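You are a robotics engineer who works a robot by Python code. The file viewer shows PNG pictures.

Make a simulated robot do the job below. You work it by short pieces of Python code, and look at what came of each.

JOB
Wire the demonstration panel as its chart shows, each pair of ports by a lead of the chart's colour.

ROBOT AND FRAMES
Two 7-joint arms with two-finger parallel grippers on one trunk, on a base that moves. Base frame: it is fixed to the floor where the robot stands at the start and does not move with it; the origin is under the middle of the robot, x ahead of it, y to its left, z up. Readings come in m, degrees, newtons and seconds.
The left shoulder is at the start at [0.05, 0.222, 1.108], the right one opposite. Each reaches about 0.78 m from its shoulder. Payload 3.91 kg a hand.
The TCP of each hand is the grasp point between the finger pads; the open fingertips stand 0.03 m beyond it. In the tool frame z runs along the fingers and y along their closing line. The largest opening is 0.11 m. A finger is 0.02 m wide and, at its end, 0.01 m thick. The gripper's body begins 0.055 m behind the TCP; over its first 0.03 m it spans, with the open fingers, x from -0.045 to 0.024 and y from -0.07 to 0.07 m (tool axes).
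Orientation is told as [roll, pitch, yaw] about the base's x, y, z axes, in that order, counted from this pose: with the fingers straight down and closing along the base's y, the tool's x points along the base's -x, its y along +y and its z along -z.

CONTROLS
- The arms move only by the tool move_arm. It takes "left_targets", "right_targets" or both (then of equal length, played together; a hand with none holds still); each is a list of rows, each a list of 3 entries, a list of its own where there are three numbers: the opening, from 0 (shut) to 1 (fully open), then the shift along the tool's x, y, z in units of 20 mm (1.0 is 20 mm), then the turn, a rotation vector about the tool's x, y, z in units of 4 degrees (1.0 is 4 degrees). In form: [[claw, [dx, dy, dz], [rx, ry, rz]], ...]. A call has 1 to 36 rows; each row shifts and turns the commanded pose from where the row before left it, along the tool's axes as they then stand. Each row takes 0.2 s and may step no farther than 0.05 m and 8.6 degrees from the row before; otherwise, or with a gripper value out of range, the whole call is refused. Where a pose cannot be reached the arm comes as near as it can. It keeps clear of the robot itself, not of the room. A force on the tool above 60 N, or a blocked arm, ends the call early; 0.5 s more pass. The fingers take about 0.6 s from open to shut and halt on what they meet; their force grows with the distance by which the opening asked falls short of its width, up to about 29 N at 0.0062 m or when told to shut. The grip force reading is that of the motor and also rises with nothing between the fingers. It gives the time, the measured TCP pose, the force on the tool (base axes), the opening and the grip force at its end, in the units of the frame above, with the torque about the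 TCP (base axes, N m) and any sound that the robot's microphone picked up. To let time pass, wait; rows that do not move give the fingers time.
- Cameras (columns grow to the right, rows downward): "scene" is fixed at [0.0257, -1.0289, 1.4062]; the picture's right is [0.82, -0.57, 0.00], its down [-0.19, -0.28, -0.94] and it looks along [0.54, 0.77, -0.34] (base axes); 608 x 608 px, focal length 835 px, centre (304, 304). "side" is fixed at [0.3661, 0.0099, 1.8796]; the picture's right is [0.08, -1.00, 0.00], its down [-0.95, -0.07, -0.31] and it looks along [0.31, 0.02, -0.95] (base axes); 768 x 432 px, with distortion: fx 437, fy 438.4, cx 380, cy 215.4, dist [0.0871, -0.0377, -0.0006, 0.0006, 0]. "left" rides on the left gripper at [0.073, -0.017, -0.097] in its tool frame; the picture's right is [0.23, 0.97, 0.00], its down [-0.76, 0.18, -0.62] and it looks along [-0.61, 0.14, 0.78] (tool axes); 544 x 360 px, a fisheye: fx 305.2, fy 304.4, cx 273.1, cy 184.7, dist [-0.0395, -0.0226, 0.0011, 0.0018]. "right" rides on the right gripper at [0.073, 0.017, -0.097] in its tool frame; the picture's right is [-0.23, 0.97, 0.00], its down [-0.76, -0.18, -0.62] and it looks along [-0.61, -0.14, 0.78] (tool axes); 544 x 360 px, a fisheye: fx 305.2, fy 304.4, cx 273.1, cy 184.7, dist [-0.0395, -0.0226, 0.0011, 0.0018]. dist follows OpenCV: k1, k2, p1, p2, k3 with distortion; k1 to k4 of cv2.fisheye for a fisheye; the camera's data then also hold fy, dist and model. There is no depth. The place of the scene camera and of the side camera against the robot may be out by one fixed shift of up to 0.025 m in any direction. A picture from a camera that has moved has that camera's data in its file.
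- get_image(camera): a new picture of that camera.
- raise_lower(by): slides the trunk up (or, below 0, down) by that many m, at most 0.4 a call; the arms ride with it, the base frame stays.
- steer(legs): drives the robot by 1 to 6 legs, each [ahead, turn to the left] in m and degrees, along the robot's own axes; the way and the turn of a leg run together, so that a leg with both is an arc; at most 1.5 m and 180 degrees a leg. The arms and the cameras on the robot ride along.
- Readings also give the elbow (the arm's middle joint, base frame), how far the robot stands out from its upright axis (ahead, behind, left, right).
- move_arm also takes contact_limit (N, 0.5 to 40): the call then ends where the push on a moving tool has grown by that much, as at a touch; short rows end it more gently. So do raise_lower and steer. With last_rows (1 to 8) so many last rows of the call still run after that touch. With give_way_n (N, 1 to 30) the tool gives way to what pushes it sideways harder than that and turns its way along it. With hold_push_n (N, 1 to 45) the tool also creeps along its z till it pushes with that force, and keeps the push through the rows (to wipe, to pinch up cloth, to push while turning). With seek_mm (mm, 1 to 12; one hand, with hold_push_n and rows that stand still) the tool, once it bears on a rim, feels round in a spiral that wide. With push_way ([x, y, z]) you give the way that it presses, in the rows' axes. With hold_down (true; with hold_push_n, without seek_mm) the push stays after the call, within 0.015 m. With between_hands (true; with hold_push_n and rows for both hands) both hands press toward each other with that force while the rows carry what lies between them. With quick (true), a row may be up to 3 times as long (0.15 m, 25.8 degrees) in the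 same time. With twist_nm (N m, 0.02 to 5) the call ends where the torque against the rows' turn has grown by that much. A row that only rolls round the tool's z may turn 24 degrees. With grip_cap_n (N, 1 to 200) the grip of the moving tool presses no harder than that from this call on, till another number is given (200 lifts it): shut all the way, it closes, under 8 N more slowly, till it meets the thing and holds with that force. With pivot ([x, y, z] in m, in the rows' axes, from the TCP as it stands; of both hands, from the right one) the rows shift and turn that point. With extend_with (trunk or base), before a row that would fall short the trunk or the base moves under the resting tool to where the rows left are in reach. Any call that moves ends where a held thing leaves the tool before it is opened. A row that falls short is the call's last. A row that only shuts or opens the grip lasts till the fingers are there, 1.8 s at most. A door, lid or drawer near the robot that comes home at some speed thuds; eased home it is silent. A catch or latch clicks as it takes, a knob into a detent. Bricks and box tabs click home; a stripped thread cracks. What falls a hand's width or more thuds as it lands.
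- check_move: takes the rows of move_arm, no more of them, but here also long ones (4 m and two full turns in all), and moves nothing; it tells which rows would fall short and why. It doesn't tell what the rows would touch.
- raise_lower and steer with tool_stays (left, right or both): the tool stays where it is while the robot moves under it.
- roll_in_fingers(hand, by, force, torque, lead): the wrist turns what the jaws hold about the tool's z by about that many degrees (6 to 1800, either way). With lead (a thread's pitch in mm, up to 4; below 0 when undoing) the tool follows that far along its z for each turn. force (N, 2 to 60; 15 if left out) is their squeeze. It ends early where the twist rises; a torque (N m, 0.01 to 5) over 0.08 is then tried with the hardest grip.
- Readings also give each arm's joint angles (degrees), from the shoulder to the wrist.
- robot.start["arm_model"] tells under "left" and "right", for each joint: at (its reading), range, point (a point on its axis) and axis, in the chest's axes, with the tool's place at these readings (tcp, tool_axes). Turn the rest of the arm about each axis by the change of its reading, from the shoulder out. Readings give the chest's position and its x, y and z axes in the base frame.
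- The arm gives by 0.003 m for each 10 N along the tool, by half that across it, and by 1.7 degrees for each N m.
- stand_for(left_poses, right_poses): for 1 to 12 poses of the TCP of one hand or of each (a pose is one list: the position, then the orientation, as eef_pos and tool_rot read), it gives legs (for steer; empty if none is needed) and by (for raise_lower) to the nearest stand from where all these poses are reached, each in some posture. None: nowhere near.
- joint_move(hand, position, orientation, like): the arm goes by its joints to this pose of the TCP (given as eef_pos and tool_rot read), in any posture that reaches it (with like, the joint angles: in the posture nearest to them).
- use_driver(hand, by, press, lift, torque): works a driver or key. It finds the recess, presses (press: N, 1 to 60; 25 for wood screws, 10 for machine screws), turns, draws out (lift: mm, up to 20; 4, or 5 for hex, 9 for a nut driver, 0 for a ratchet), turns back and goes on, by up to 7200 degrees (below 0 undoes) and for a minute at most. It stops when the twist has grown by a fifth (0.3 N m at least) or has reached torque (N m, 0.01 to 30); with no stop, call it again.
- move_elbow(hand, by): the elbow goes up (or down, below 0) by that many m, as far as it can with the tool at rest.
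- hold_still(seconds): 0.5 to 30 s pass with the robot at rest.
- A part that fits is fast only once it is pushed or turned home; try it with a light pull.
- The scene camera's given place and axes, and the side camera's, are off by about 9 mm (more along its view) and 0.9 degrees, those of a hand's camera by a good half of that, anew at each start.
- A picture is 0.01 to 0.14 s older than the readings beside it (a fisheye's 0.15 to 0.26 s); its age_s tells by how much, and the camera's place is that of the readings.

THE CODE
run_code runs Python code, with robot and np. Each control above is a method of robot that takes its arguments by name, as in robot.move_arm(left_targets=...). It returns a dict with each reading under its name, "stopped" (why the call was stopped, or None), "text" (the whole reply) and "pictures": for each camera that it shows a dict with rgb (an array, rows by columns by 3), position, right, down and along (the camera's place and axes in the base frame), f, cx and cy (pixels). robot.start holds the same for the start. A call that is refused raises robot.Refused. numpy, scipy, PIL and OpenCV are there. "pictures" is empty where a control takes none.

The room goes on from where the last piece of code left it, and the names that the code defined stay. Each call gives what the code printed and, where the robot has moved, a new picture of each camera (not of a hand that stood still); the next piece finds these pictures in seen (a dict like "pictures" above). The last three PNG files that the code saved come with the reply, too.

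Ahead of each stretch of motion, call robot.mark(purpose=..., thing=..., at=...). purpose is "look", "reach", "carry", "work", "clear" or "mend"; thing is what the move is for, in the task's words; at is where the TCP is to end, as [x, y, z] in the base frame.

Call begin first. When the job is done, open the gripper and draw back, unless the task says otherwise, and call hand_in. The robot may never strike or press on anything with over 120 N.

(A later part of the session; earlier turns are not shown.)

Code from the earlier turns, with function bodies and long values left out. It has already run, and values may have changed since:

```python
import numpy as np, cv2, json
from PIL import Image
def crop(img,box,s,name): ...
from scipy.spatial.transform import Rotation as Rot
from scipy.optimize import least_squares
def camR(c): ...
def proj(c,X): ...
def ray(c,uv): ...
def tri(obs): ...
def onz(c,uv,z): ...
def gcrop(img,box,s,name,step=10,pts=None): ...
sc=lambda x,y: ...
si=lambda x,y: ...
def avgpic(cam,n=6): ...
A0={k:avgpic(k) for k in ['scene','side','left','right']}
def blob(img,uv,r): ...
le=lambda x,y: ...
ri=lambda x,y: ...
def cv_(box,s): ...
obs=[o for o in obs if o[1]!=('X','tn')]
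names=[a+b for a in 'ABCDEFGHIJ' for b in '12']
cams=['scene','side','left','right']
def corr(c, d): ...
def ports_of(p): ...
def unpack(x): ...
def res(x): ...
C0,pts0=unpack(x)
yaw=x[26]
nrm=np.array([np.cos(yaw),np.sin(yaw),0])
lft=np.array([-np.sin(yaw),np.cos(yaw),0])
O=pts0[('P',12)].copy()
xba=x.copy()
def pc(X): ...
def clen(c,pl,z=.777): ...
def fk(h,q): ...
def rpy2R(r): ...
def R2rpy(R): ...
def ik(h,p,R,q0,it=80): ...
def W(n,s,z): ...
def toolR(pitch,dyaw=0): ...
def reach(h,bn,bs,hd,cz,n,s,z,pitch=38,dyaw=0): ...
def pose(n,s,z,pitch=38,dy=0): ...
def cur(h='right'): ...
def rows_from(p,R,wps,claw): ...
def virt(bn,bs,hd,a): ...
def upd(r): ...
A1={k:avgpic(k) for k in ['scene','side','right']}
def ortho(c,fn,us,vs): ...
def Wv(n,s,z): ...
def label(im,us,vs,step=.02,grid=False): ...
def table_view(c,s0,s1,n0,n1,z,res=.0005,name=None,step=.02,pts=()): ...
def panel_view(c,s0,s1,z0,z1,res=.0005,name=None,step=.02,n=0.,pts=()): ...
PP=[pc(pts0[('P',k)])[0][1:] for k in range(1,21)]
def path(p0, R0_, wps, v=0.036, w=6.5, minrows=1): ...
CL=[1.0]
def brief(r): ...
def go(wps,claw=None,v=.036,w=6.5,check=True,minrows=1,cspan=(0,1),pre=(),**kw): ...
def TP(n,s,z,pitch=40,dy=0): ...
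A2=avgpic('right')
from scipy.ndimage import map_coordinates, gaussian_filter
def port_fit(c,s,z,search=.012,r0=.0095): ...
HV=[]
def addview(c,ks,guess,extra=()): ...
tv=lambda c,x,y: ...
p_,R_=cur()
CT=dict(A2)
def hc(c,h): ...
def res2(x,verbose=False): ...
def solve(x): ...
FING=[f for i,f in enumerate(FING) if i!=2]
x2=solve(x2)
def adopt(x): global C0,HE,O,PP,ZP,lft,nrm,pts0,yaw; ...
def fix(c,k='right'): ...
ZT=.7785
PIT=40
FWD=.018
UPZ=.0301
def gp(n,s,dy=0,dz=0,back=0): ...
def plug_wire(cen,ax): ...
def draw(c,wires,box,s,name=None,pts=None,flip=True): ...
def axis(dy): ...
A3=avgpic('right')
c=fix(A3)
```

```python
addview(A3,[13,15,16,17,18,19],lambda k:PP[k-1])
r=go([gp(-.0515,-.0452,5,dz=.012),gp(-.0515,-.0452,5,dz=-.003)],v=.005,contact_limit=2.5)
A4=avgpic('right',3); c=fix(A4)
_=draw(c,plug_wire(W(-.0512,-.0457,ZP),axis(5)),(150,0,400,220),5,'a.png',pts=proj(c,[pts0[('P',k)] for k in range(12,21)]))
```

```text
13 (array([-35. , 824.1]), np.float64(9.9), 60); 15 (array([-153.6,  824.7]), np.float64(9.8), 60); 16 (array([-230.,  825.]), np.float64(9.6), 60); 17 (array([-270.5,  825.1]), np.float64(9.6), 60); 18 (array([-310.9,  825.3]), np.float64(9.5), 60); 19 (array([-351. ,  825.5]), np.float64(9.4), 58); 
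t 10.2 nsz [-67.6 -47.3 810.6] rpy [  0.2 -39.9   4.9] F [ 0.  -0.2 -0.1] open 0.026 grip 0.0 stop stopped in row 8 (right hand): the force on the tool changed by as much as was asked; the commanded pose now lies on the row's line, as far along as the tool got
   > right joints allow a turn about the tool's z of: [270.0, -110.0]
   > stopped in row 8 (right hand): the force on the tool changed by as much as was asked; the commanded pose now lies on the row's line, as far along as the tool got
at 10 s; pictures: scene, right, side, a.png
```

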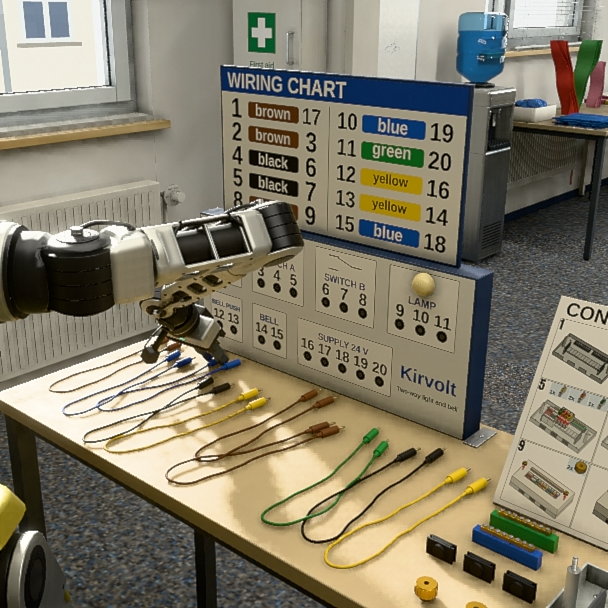

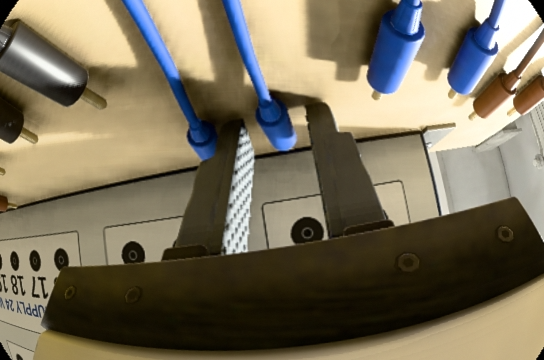

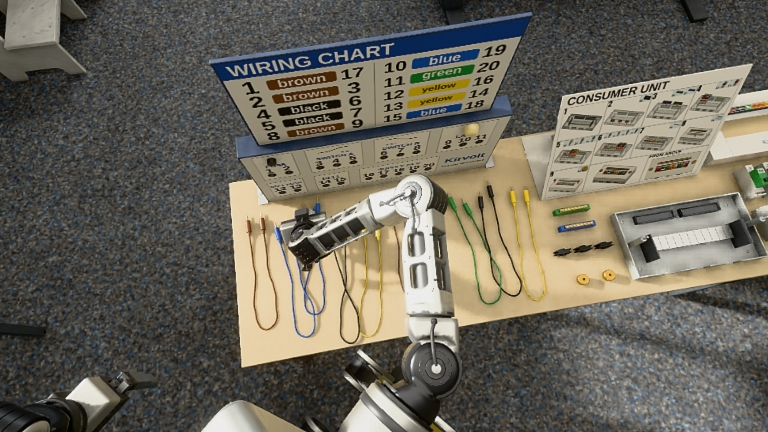

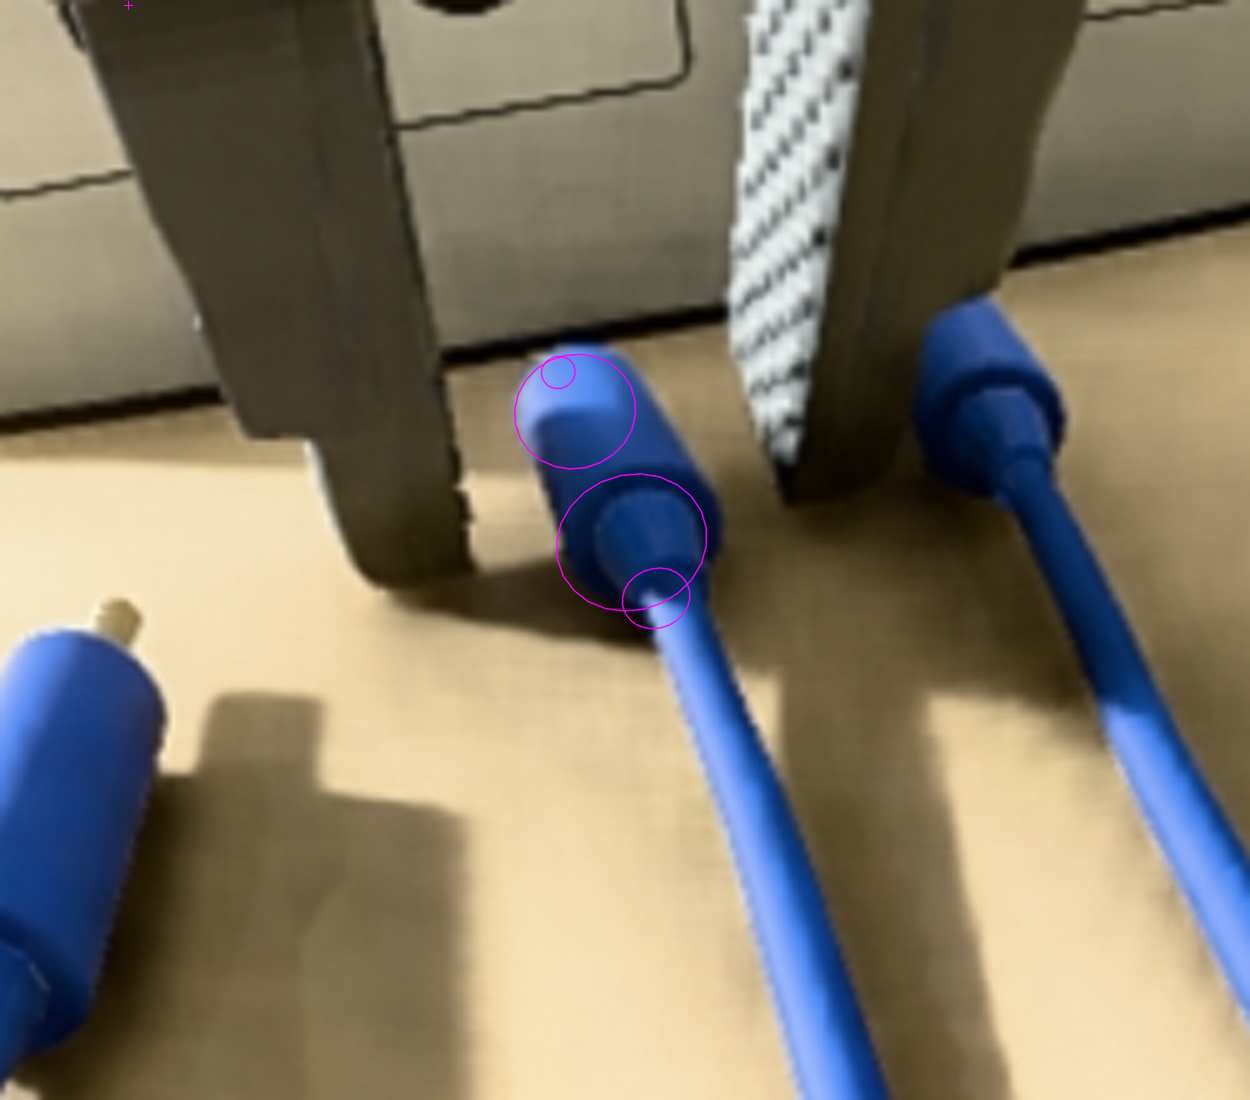

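```python
addview(fix(A4),[13,15,16,17,18],lambda k:PP[k-1]); HV[-1]=(A4,HV[-1][1])
import inspect
def res2(x,verbose=False):
    C,pts=unpack(x); h=np.r_[x[18:24],x[78:81]]; r=[]; rep={}
    bo=x[84:87]; Rb=Rot.from_euler('z',bo[2]).as_matrix(); C['right']=hc(A0['right'],h)
    for cn in cams:
        ob=[o for o in obs if o[0]==cn]; X=np.array([pts[o[1]] for o in ob])
        if cn in('left','right'): X=X@Rb.T+np.r_[bo[:2],0]
        e=proj(C[cn],X)-np.array([o[2] for o in ob]); rep[cn]=e
        r+=list((e/np.array([.25 if o[1][0]=='P' else .45 if o[1][0]=='G' else .8 for o in ob])[:,None]).ravel())
    for j,(c,ob) in enumerate(HV):
        d=x[87+6*j:93+6*j]; cc=corr(hc(c,h),d); r+=list(d[:3]/np.radians(.15))+list(d[3:]/.0008)
        e=proj(cc,np.array([pts[k] for k,uv in ob]))-np.array([uv for k,uv in ob]); rep['hv%d'%j]=e
        r+=list((e/np.array([.15 if k[0]=='P' else .8 for k,uv in ob])[:,None]).ravel())
    ct=hc(CT,h); fw,fz,fo=x[81:84]
    for (a,b,o),uv in FING:
        e=proj(ct,[a*fw,b*(o/2+fo),fz])[0]-uv; rep.setdefault('f',[]).append(e); r+=list(e/.5)
    r+=[(fw-.01)/.001,(fz-.03)/.0007,fo/.0007]
    for i,k in enumerate(cams):
        r+=list(x[6*i:6*i+3]/np.radians(.55 if i<2 else .4)); r+=list(x[6*i+3:6*i+6]/(np.array([.012,.012,.02]) if i<2 else np.array([.003,.003,.009])))
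    r+=[x[78]/.003,x[79]/.5,x[80]/.5,bo[0]/.003,bo[1]/.003,bo[2]/.004]
    if verbose:
        for k,v in rep.items(): print(k,np.sqrt(np.mean(np.square(v))).round(2),end='; ')
        print()
    return np.array(r)
x2=solve(x2); adopt(x2)
def hvcam(j): return corr(fix(HV[j][0]),x2[87+6*j:93+6*j])
RES=.0005; US=np.arange(.05,-.55,-RES); VS=np.arange(1.04,.77,-RES)
def gortho(c,us=US,vs=VS): return ortho(c,lambda u,v:Wv(0.,u,v),us,vs)
REFS=[gortho(hvcam(1)),gortho(hvcam(0)),gortho(C0['scene'])]
Image.fromarray(np.vstack(REFS)).save('a.png')
print(np.round(np.array(PP)*1e3,1).tolist())
```

```text
13 (array([-40.4, 830.7]), np.float64(9.4), 41); 15 (array([-153.4,  830.7]), np.float64(9.3), 41); 16 (array([-226.9,  830.6]), np.float64(9.3), 46); 17 (array([-266. ,  830.6]), np.float64(9.2), 59); 18 (array([-305.1,  830.5]), np.float64(9.2), 59); 
scene 0.14; side 0.17; left 0.28; right 0.21; hv0 0.18; hv1 0.33; hv2 0.03; hv3 0.02; f 0.3; 
scene [-0.4096  0.4392 -0.3302] [ 0.0006 -0.0135 -0.0258]
side [-0.0726  0.2393  0.5452] [-0.0016  0.0004 -0.0114]
left [-0.0183 -0.4477  0.5234] [-0.002  -0.     -0.0104]
right [-0.5474 -0.0226  0.1824] [-0.0021  0.0026  0.0123]
panel [0.7569 0.2917 0.2427 0.8289 0.1119 0.0396 0.0346 0.7834] 13.903934356809627 
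 sig [0.0009 0.0007 0.0022 0.0009 0.0003 0.0001 0.0001 0.001 ] 
intr [-0.0006  0.0819 -0.039 ] fing [0.0093 0.03   0.0005] base [-0.0009 -0.0007  0.    ]
[[-0.07  0.07 -0.1  -0.21  0.12  0.17]
 [ 0.02  0.1  -0.05 -0.81  0.17  0.56]
 [-0.13 -0.4   0.11  0.43  0.69 -2.49]
 [ 0.13  0.03 -0.07  0.35 -1.44  0.65]]
[[0.0, 940.8], [-39.6, 940.8], [-113.7, 940.8], [-153.3, 940.8], [-192.8, 940.8], [-267.0, 940.8], [-306.5, 940.8], [-346.1, 940.8], [-420.3, 940.8], [-459.8, 940.8], [-499.4, 940.8], [0.0, 828.9], [-39.6, 828.9], [-113.7, 828.9], [-153.3, 828.9], [-227.4, 828.9], [-267.0, 828.9], [-306.5, 828.9], [-346.1, 828.9], [-385.7, 828.9]]
at 10 s; pictures: a.png
```

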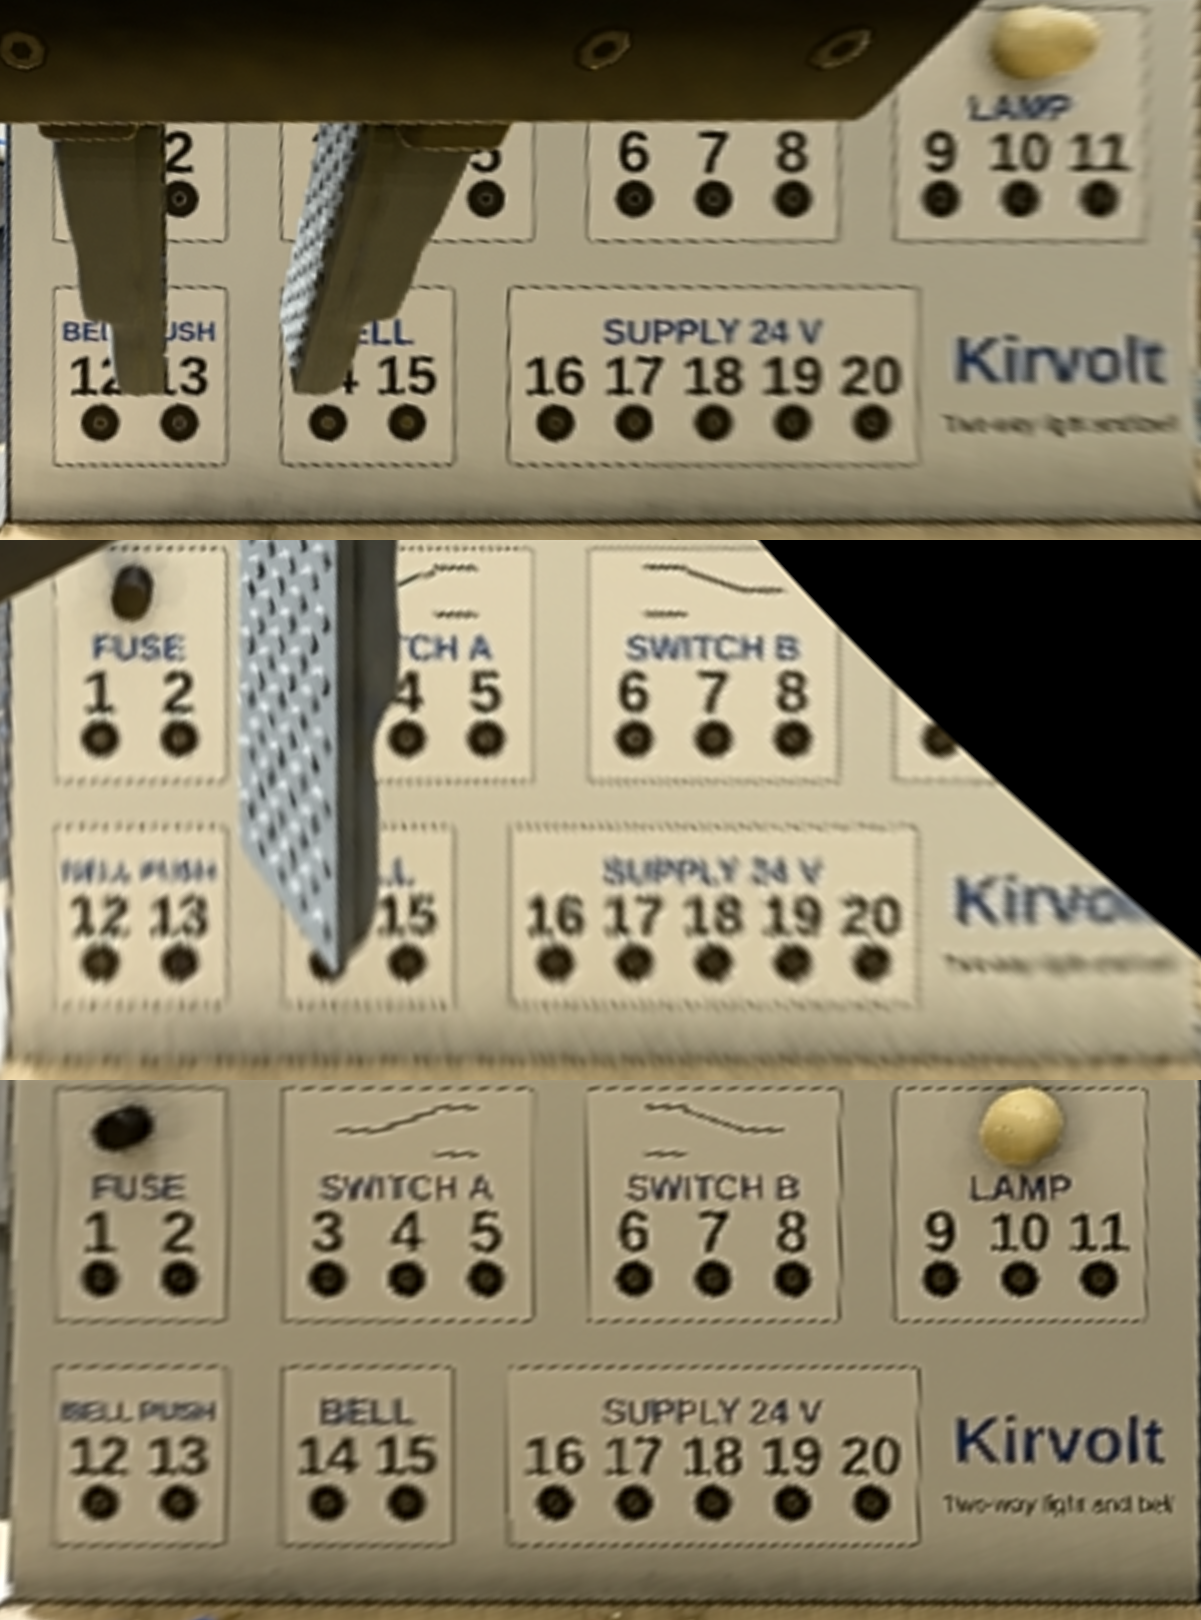

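```python
REF=REFS[2].astype(np.float32).mean(2)
LM=[(PP[k][0],PP[k][1]+.0235,.017 if k>=9 else .010,.0125) for k in range(20)]
LM+=[(-.02,.9865,.027,.009),(-.153,.9865,.046,.009),(-.306,.9865,.046,.009),(-.46,.9865,.028,.009),(-.02,.8745,.04,.008),(-.133,.8745,.026,.009),(-.28,.8745,.03,.009),(-.335,.8745,.03,.009),(-.45,.853,.027,.015),(-.51,.853,.025,.015)]
def lm_match(c,lm,sr=.006):
    s,z,hw,hh=lm; i=int(round((US[0]-s)/RES)); j=int(round((VS[0]-z)/RES)); a=int(hw/RES); b=int(hh/RES); m=int(sr/RES)
    T=REF[j-b:j+b+1,i-a:i+a+1]; us=US[i]-np.arange(-a-m,a+m+1)*RES; vs=VS[j]-np.arange(-b-m,b+m+1)*RES
    im=gaussian_filter(gortho(c,us,vs).astype(np.float32).mean(2),1.2)
    R=cv2.matchTemplate(im,T,cv2.TM_CCOEFF_NORMED); y,x=np.unravel_index(R.argmax(),R.shape)
    if R.max()<.9 or min(x,y)<1 or max(x,y)>2*m-1: return None
    dx=(R[y,x-1]-R[y,x+1])/(2*(R[y,x-1]-2*R[y,x]+R[y,x+1])); dy=(R[y-1,x]-R[y+1,x])/(2*(R[y-1,x]-2*R[y,x]+R[y+1,x]))
    return W(0,US[i],VS[j]),proj(c,W(0,US[i]-(x+dx-m)*RES,VS[j]-(y+dy-m)*RES))[0]
def inview(c,X,m=6):
    uv=proj(c,X)[0]; return (X-c['position'])@c['along']>.02 and m<uv[0]<544-m and m<uv[1]<268-(uv[0]-60)*.13
def cam2tool(c):
    ct=hc(CT,HE); R=camR(c).T@camR(ct); return c['position']-R@ct['position'],R
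def locate(raw,verbose=True):
    c0=fix(raw); c=c0; d=np.zeros(6)
    for it in range(2):
        X=[];U=[];S_=[];nm=[]
        for k in range(1,21):
            if not inview(c,pts0[('P',k)],0): continue
            f=port_fit(c,*PP[k-1],search=.005 if it==0 else .0015,r0=.00935)
            if f and f['inl']>=24 and abs(f['r']-.00935)<.0004: X.append(pts0[('P',k)]);U.append(f['uv']);S_.append(.2 if f['inl']>40 else .4);nm.append(k)
        for q,lm in enumerate(LM):
            if not inview(c,W(0,lm[0],lm[1])): continue
            f=lm_match(c,lm,.006 if it==0 else .003)
            if f: X.append(f[0]);U.append(f[1]);S_.append(.45);nm.append('t%d'%(q+1))
        if len(X)==0: print('no landmarks'); break
        X=np.array(X);U=np.array(U);S_=np.array(S_)
        f=least_squares(lambda d:np.r_[((proj(corr(c0,d),X)-U)/S_[:,None]).ravel(),d[:3]/np.radians(.2),d[3:]/.0013],d,loss='soft_l1',f_scale=1.5,x_scale=[.003]*3+[.001]*3); d=f.x; c=corr(c0,d)
    p,R=cam2tool(c); a=R2rpy(R)
    if verbose and len(X): print('fix',nm,'rms %.2f'%np.sqrt(np.mean((proj(c,X)-U)**2)),'TCP',np.round(pc(p)[0]*1e3,1),'rpy',np.round([a[0],a[1],a[2]-np.degrees(yaw)],2))
    return c,p,R
for raw in (A2,A3,A4): locate(raw); print('   reading',np.round(pc(cam2tool(fix(raw))[0])[0]*1e3,1))
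robot.mark(purpose='reach',thing='blue lead, first plug',at=list(map(float,cur()[0])))
Z3=[0.,0.,0.]
r=upd(robot.move_arm(right_targets=[[0.,Z3,Z3]])); CL[0]=0.; brief(r)
A5=avgpic('right',3); c,p,R=locate(A5)
_=draw(c,plug_wire(W(-.0512,-.0457,ZP),axis(5)),(190,40,370,200),6,'a.png')
```

```text
fix [2, 5, 6, 7, 8, 9, 10, 11, 12, 13, 14, 15, 16, 17, 18, 19, 20, 't6', 't7', 't8', 't9', 't15', 't16', 't17', 't18', 't19'] rms 0.07 TCP [-176.3  -47.6  950.6] rpy [ -0.13 -39.79   0.51]
   reading [-176.9  -46.9  950.7]
fix [13, 14, 15, 16, 17, 18, 19, 't15', 't16', 't17', 't18'] rms 0.10 TCP [-80.5 -47.1 838. ] rpy [ -0.15 -40.09   4.74]
   reading [-78.4 -46.9 836.6]
fix [13, 15, 16, 17, 18] rms 0.01 TCP [-70.  -47.8 807. ] rpy [  0.2  -39.58   5.  ]
   reading [-70.4 -48.5 808.7]
t 10.7 nsz [-68.9 -47.2 810.5] rpy [  0.2 -39.9   4.9] F [-0.7 -0.3  0.1] open 0.0117 grip 29.0 stop None
   > right joints allow a turn about the tool's z of: [270.0, -110.0]
fix [12, 14, 15, 16, 17, 18] rms 0.06 TCP [-69.8 -47.9 807. ] rpy [  0.24 -39.58   4.9 ]
at 11 s; pictures: scene, right, side, a.png
```

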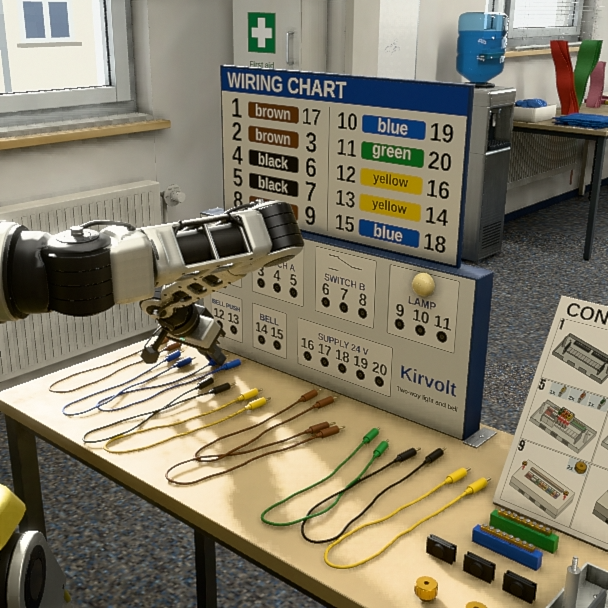

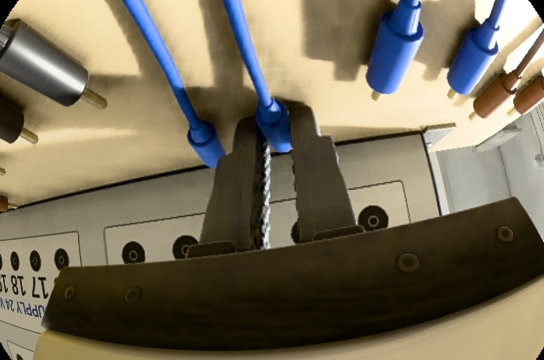

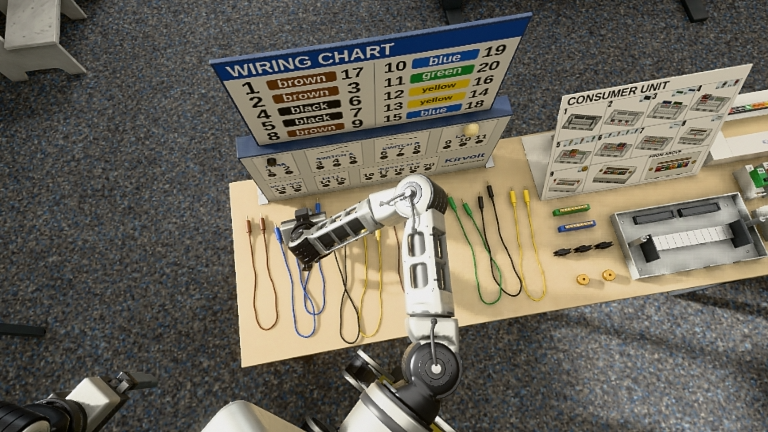

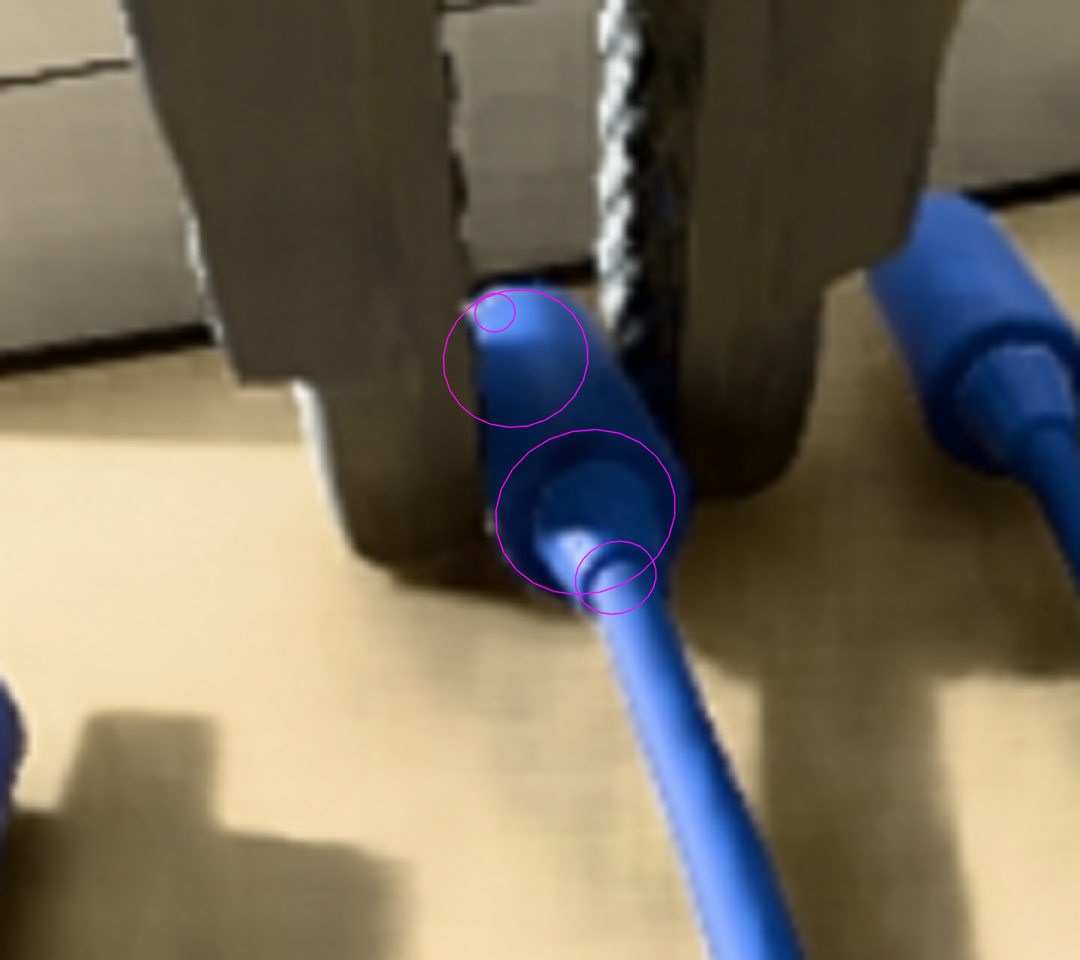

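```python
# plug in the tool frame
cen=W(-.0518,-.0460,ZP); PC=R.T@(cen-p); PA=np.array([-np.cos(np.radians(39.6)),0,np.sin(np.radians(39.6))]); print(PC,PA,R.T@axis(5))
def plug_wire(cen,ax):
    ax=ax/np.linalg.norm(ax); u=np.cross(ax,[0,0,1.]); u/=np.linalg.norm(u); v=np.cross(ax,u); t=np.radians(np.arange(0,361,15))
    ring=lambda a,r:cen+a*ax+r*(np.outer(np.cos(t),u)+np.outer(np.sin(t),v))
    return [ring(.016,.0065),ring(-.016,.0065),ring(-.026,.0025),ring(.029,.0018)]
TRUE=[p,R]   # best estimate of the TCP's pose
def go(wps,claw=None,v=.036,w=6.5,check=True,minrows=1,cspan=(0,1),pre=(),post=(),**kw):
    p,R=TRUE; pts=path(p,R,wps,v,w,minrows); N=len(pts)
    c1=CL[0] if claw is None else claw
    cl=[CL[0]+(c1-CL[0])*np.clip(((i+1)/N-cspan[0])/(cspan[1]-cspan[0]),0,1) for i in range(N)]
    rows=list(pre)+rows_from(p,R,pts,cl)+list(post)
    if check:
        t=robot.check_move(right_targets=rows)['text']
        if 'every row' not in t: print(t); raise Exception('not in reach')
    r=upd(robot.move_arm(right_targets=rows,**kw)); CL[0]=c1; brief(r)
    TRUE[:]=list(pts[-1]) if not r['stopped'] else list(cur())
    return r
def look(n=3):
    global RAW,CAM
    RAW=avgpic('right',n); CAM,p,R=locate(RAW); TRUE[:]=[p,R]; return CAM
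def tcp_for(k,gap,pit=None):
    R=toolR(np.degrees(np.arctan2(PA[2],-PA[0]))); return (pts0[('P',k)]-nrm*(gap+.030)-R@PC,R)
def show_held(k,name='a.png'):
    p,R=TRUE; tip=pc(p+R@(PC+.03*PA))[0]; print('tip n %.1f, off s %.1f z %.1f'%(tip[0]*1e3,(tip[1]-PP[k-1][0])*1e3,(tip[2]-PP[k-1][1])*1e3))
    return draw(CAM,plug_wire(p+R@PC,R@PA),(190,60,370,220),6,name,pts=proj(CAM,[pts0[('P',k)]]))
tg=tcp_for(15,.015)
robot.mark(purpose='carry',thing='blue lead to port 15',at=list(map(float,tcp_for(15,-.014)[0])))
r=go([TP(-.073,-.055,.835,39.6,4),TP(-.072,-.11,.8525,39.6,1),tg],v=.03)
look(); _=show_held(15)
```

```text
[0.001  0.0003 0.0297] [-0.7705  0.      0.6374] [-0.7707 -0.001   0.6372]
t 12.4 nsz [ -62.7 -153.5  855. ] rpy [ -0.1 -40.    0.2] F [ 0.  -0.3  0.1] open 0.0118 grip 29.0 stop None
   > right joints allow a turn about the tool's z of: [250.0, -100.0]
fix [12, 13, 14, 16, 17, 18, 19, 20, 't12', 't13', 't16', 't17', 't18', 't19', 't20', 't29'] rms 0.09 TCP [ -64.2 -154.4  852.2] rpy [  0.03 -39.82   0.2 ]
tip n -16.0, off s -0.7 z -0.0
at 12 s; pictures: scene, right, side, a.png
```

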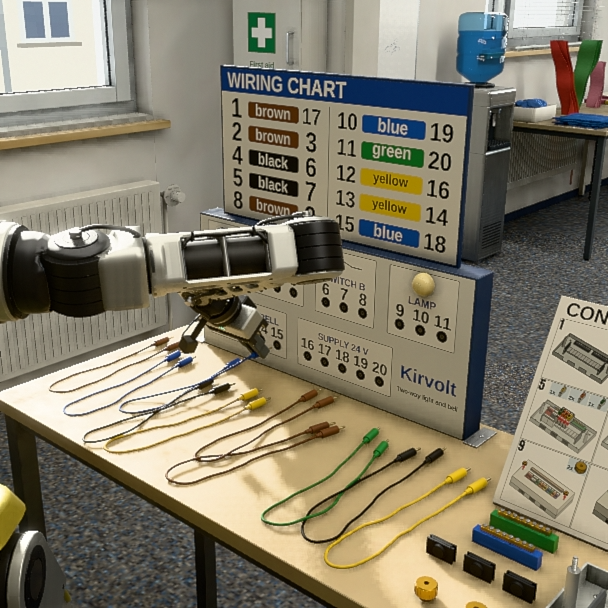

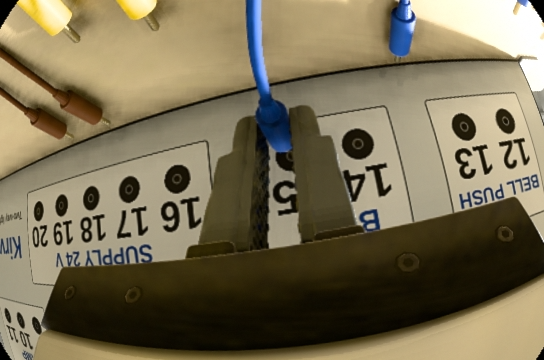

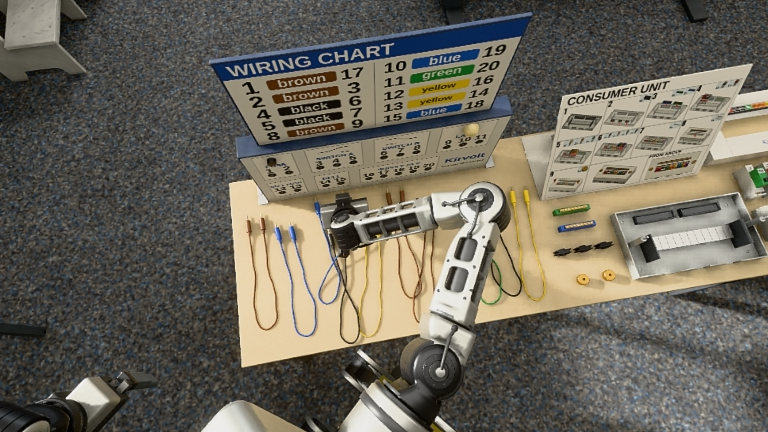

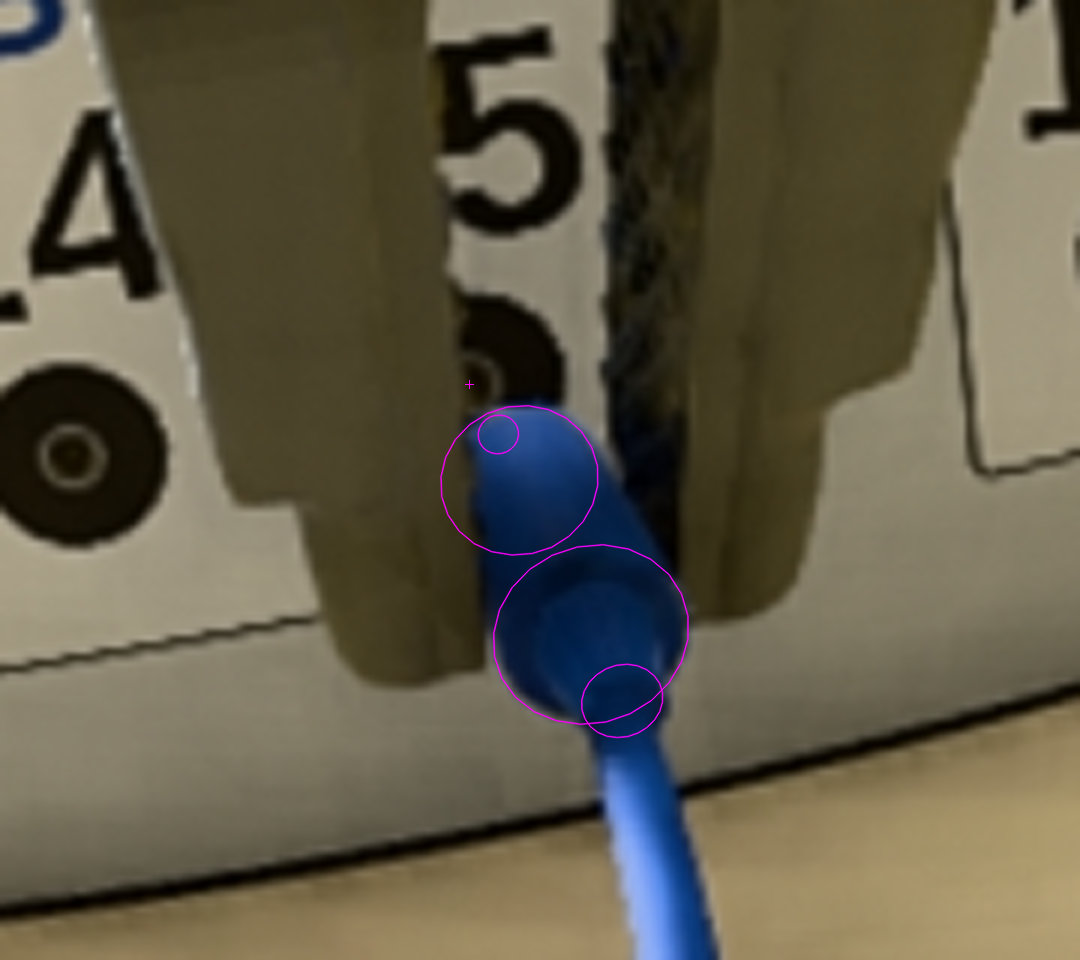

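```python
robot.mark(purpose='work',thing='blue lead into port 15',at=list(map(float,tcp_for(15,-.014)[0])))
r=go([tcp_for(15,.008),tcp_for(15,-.017)],v=.005,contact_limit=10)
look(); _=show_held(15)
```

```text
t 14.7 nsz [ -36.4 -152.6  855.8] rpy [  0.4 -39.1  -0.3] F [-0.7  0.6 -0.7] open 0.0118 grip 28.8 stop stopped in row 8 (right hand): the force on the tool changed by as much as was asked; the commanded pose now lies on the row's line, as far along as the tool got
   > right joints allow a turn about the tool's z of: [260.0, -90.0]
   > stopped in row 8 (right hand): the force on the tool changed by as much as was asked; the commanded pose now lies on the row's line, as far along as the tool got
fix [12, 13, 14, 16, 17, 18, 19, 20, 't13', 't16', 't17', 't18', 't19', 't20'] rms 0.09 TCP [ -37.1 -153.1  852.8] rpy [  0.5  -38.9   -0.38]
tip n 10.8, off s 0.5 z -0.2
at 15 s; pictures: scene, right, side, a.png
```

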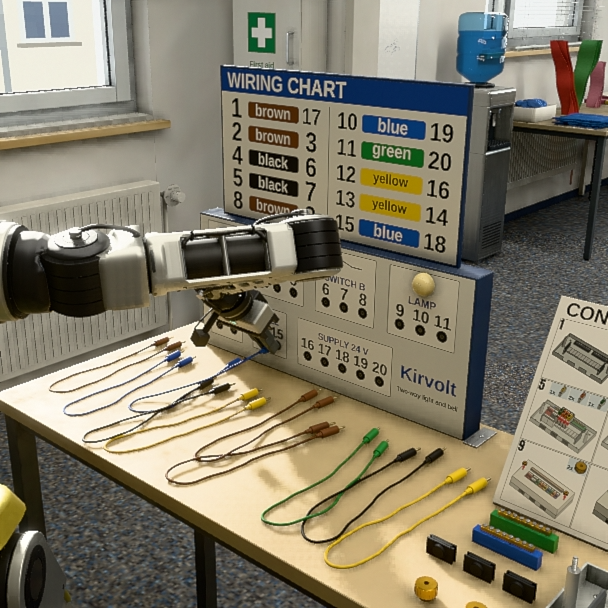

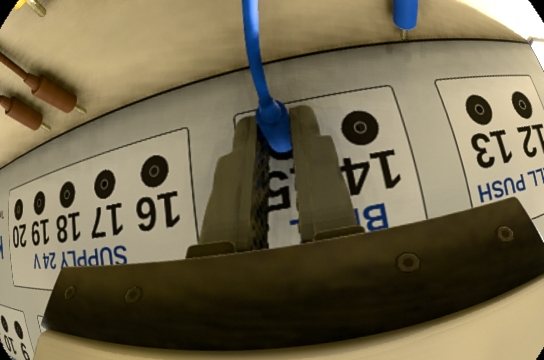

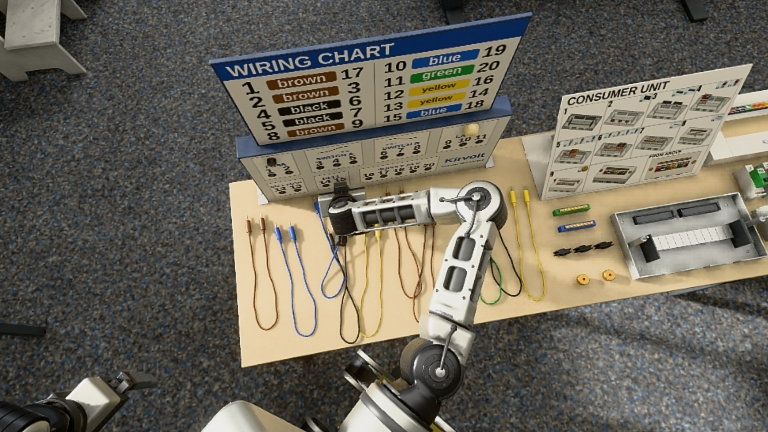

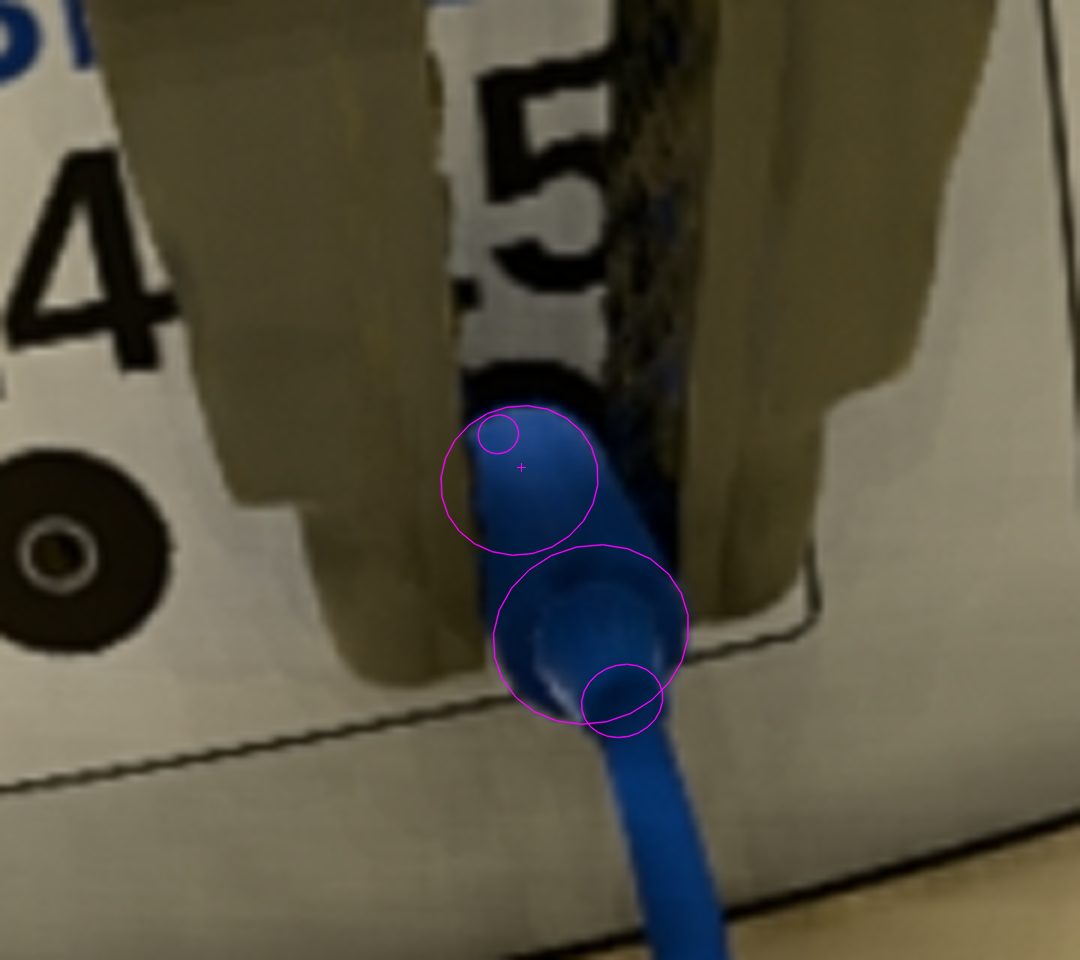

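```python
def line(d,n,claw=None):
    # n equal rows that shift by the base vector d
    R=TRUE[1]; return [[CL[0] if claw is None else claw,[float(v) for v in R.T@d/n/.02],Z3] for _ in range(n)]
r=upd(robot.move_arm(right_targets=line(nrm*.009,6),contact_limit=22)); brief(r)
look(); _=show_held(15)
```

```text
t 16.2 nsz [ -32.8 -153.2  855.3] rpy [  0.2 -39.1  -0.3] F [-11.4  -1.8  -0.7] open 0.0118 grip 29.0 stop None
   > right joints allow a turn about the tool's z of: [260.0, -90.0]
   > heard: snap
fix [12, 13, 14, 16, 17, 18, 19, 20, 't13', 't16', 't17', 't18', 't19', 't20'] rms 0.08 TCP [ -33.5 -153.1  852.9] rpy [  0.35 -38.77  -0.27]
tip n 14.2, off s 0.5 z -0.3
at 16 s; pictures: scene, right, side, a.png
```

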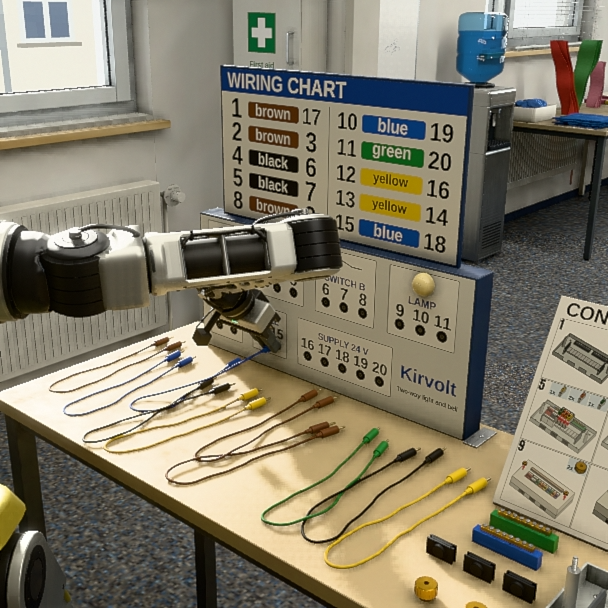

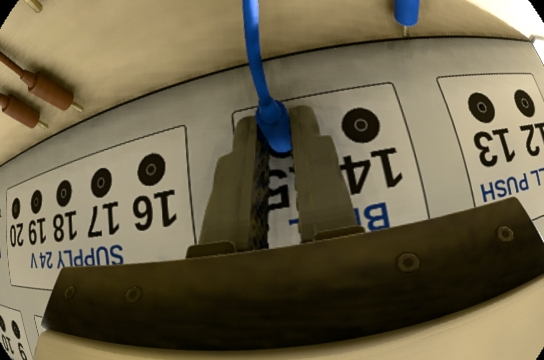

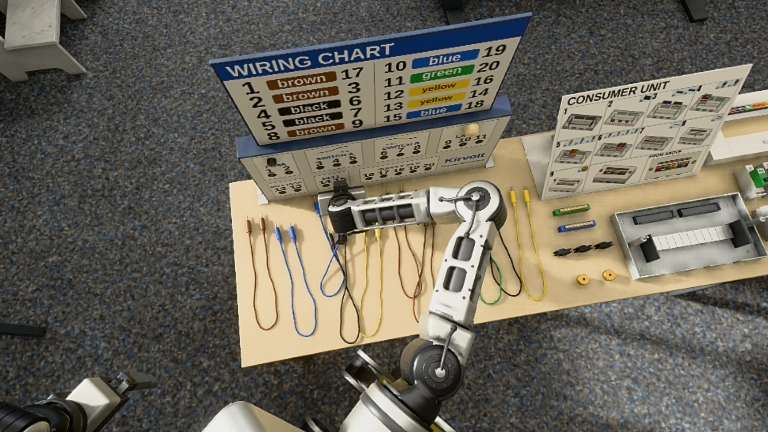

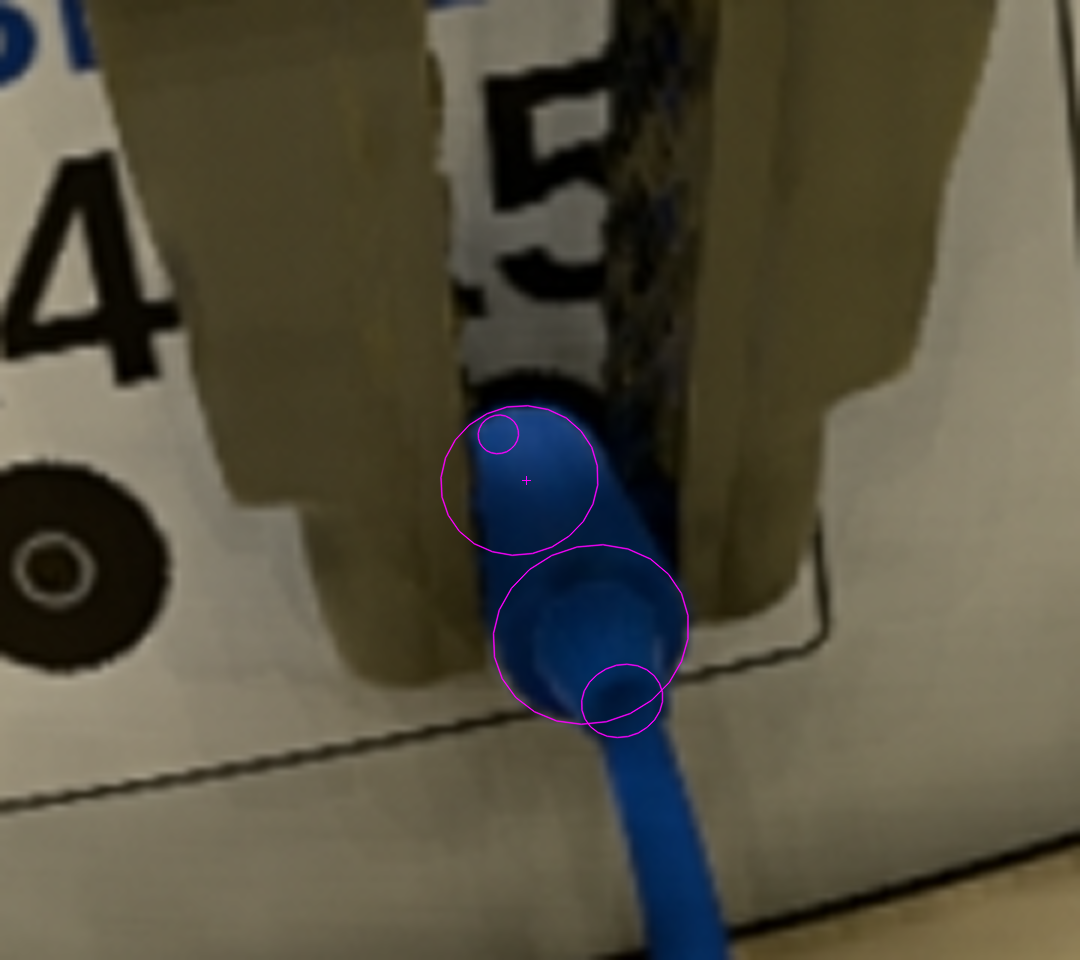

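```python
robot.mark(purpose='work',thing='light pull on blue plug in port 15',at=list(map(float,TRUE[0])))
r=upd(robot.move_arm(right_targets=line(-nrm*.007,2))); brief(r)
look(); _=show_held(15,None)
```

```text
t 16.9 nsz [ -33.1 -153.1  854.9] rpy [  0.1 -39.6  -0.2] F [ 2.2 -0.  -2.3] open 0.0118 grip 28.9 stop None
   > right joints allow a turn about the tool's z of: [260.0, -90.0]
fix [12, 13, 14, 16, 17, 18, 19, 20, 't13', 't16', 't17', 't18', 't19', 't20'] rms 0.09 TCP [ -33.2 -153.   852.4] rpy [  0.18 -39.35  -0.2 ]
tip n 14.8, off s 0.5 z -0.2
at 17 s; pictures: scene, side
```

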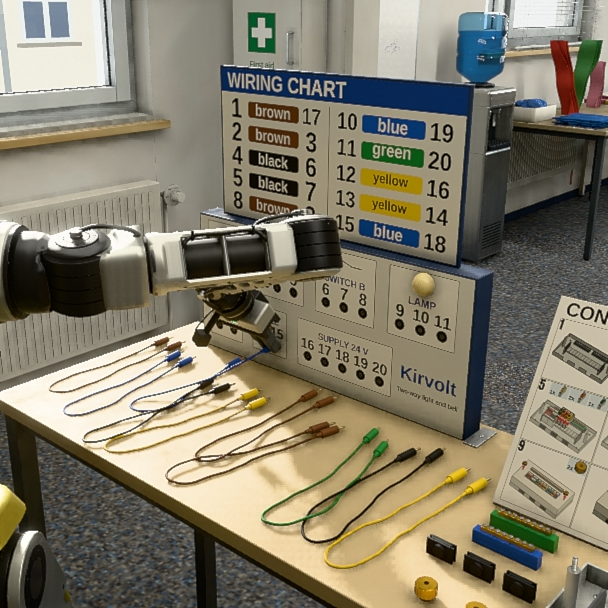

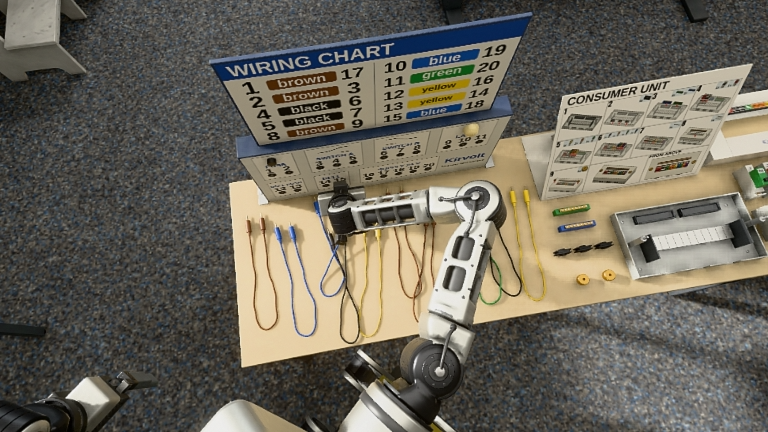

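```python
PC=PC+np.array([0,-.0004,0])
ZT=.7779; UPZ=.0291
OPEN=.026/.11
def release_to(wps,thing,at,claw=OPEN,up=(-.018,.03),**kw):
    p,R=TRUE; q=p+nrm*up[0]+np.array([0,0,up[1]])
    robot.mark(purpose='clear',thing='plug in its port',at=list(map(float,q)))
    r=upd(robot.move_arm(right_targets=[[OPEN,Z3,Z3]])); CL[0]=OPEN
    robot.mark(purpose='reach',thing=thing,at=list(map(float,at)))
    return go([(q,R)]+wps,claw=claw,cspan=(.3,.9),**kw)
G={k:pc(pts0[('G',k)])[0][:2] for k in names}; print({k:np.round(v*1e3,1).tolist() for k,v in G.items()})
n_,s_=G['E1']
r=release_to([TP(-.105,-.185,.882,40,-2),gp(n_,s_,-3,dz=.035,back=.012)],'yellow lead, first plug',gp(n_,s_,-3)[0])
look()
_=table_view(CAM,-.05,-.33,-.0,-.17,ZP,res=.00025,name='a.png',step=.01,pts=list(G.values()))
_=gcrop(avgpic('scene',2)['rgb'],(90,320,330,460),6,'b.png')
```

```text
{'A1': [-60.1, 104.2], 'A2': [-59.1, 68.1], 'B1': [-93.6, 31.3], 'B2': [-99.3, -5.7], 'C1': [-51.3, -46.1], 'C2': [-44.1, -80.1], 'D1': [-134.2, -103.9], 'D2': [-129.1, -140.1], 'E1': [-113.7, -193.4], 'E2': [-129.6, -227.5], 'F1': [-48.0, -272.9], 'F2': [-49.0, -309.4], 'G1': [-124.7, -360.7], 'G2': [-124.1, -381.4], 'H1': [-90.4, -437.8], 'H2': [-112.9, -473.7], 'I1': [-101.6, -513.7], 'I2': [-75.0, -546.2], 'J1': [-101.7, -600.9], 'J2': [-105.7, -637.5]}
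t 19.3 nsz [-145.5 -193.8  844.1] rpy [ -0.1 -40.5  -2.9] F [-0.3  0.3  0.6] open 0.0259 grip 0.0 stop None
   > right joints allow a turn about the tool's z of: [240.0, -100.0]
fix [12, 13, 14, 16, 18, 19, 20, 't12', 't13', 't14', 't16', 't19', 't20', 't29', 't30'] rms 0.07 TCP [-144.  -192.2  845.9] rpy [ -0.06 -40.48  -2.95]
at 19 s; pictures: scene, right, side, a.png, b.png
```

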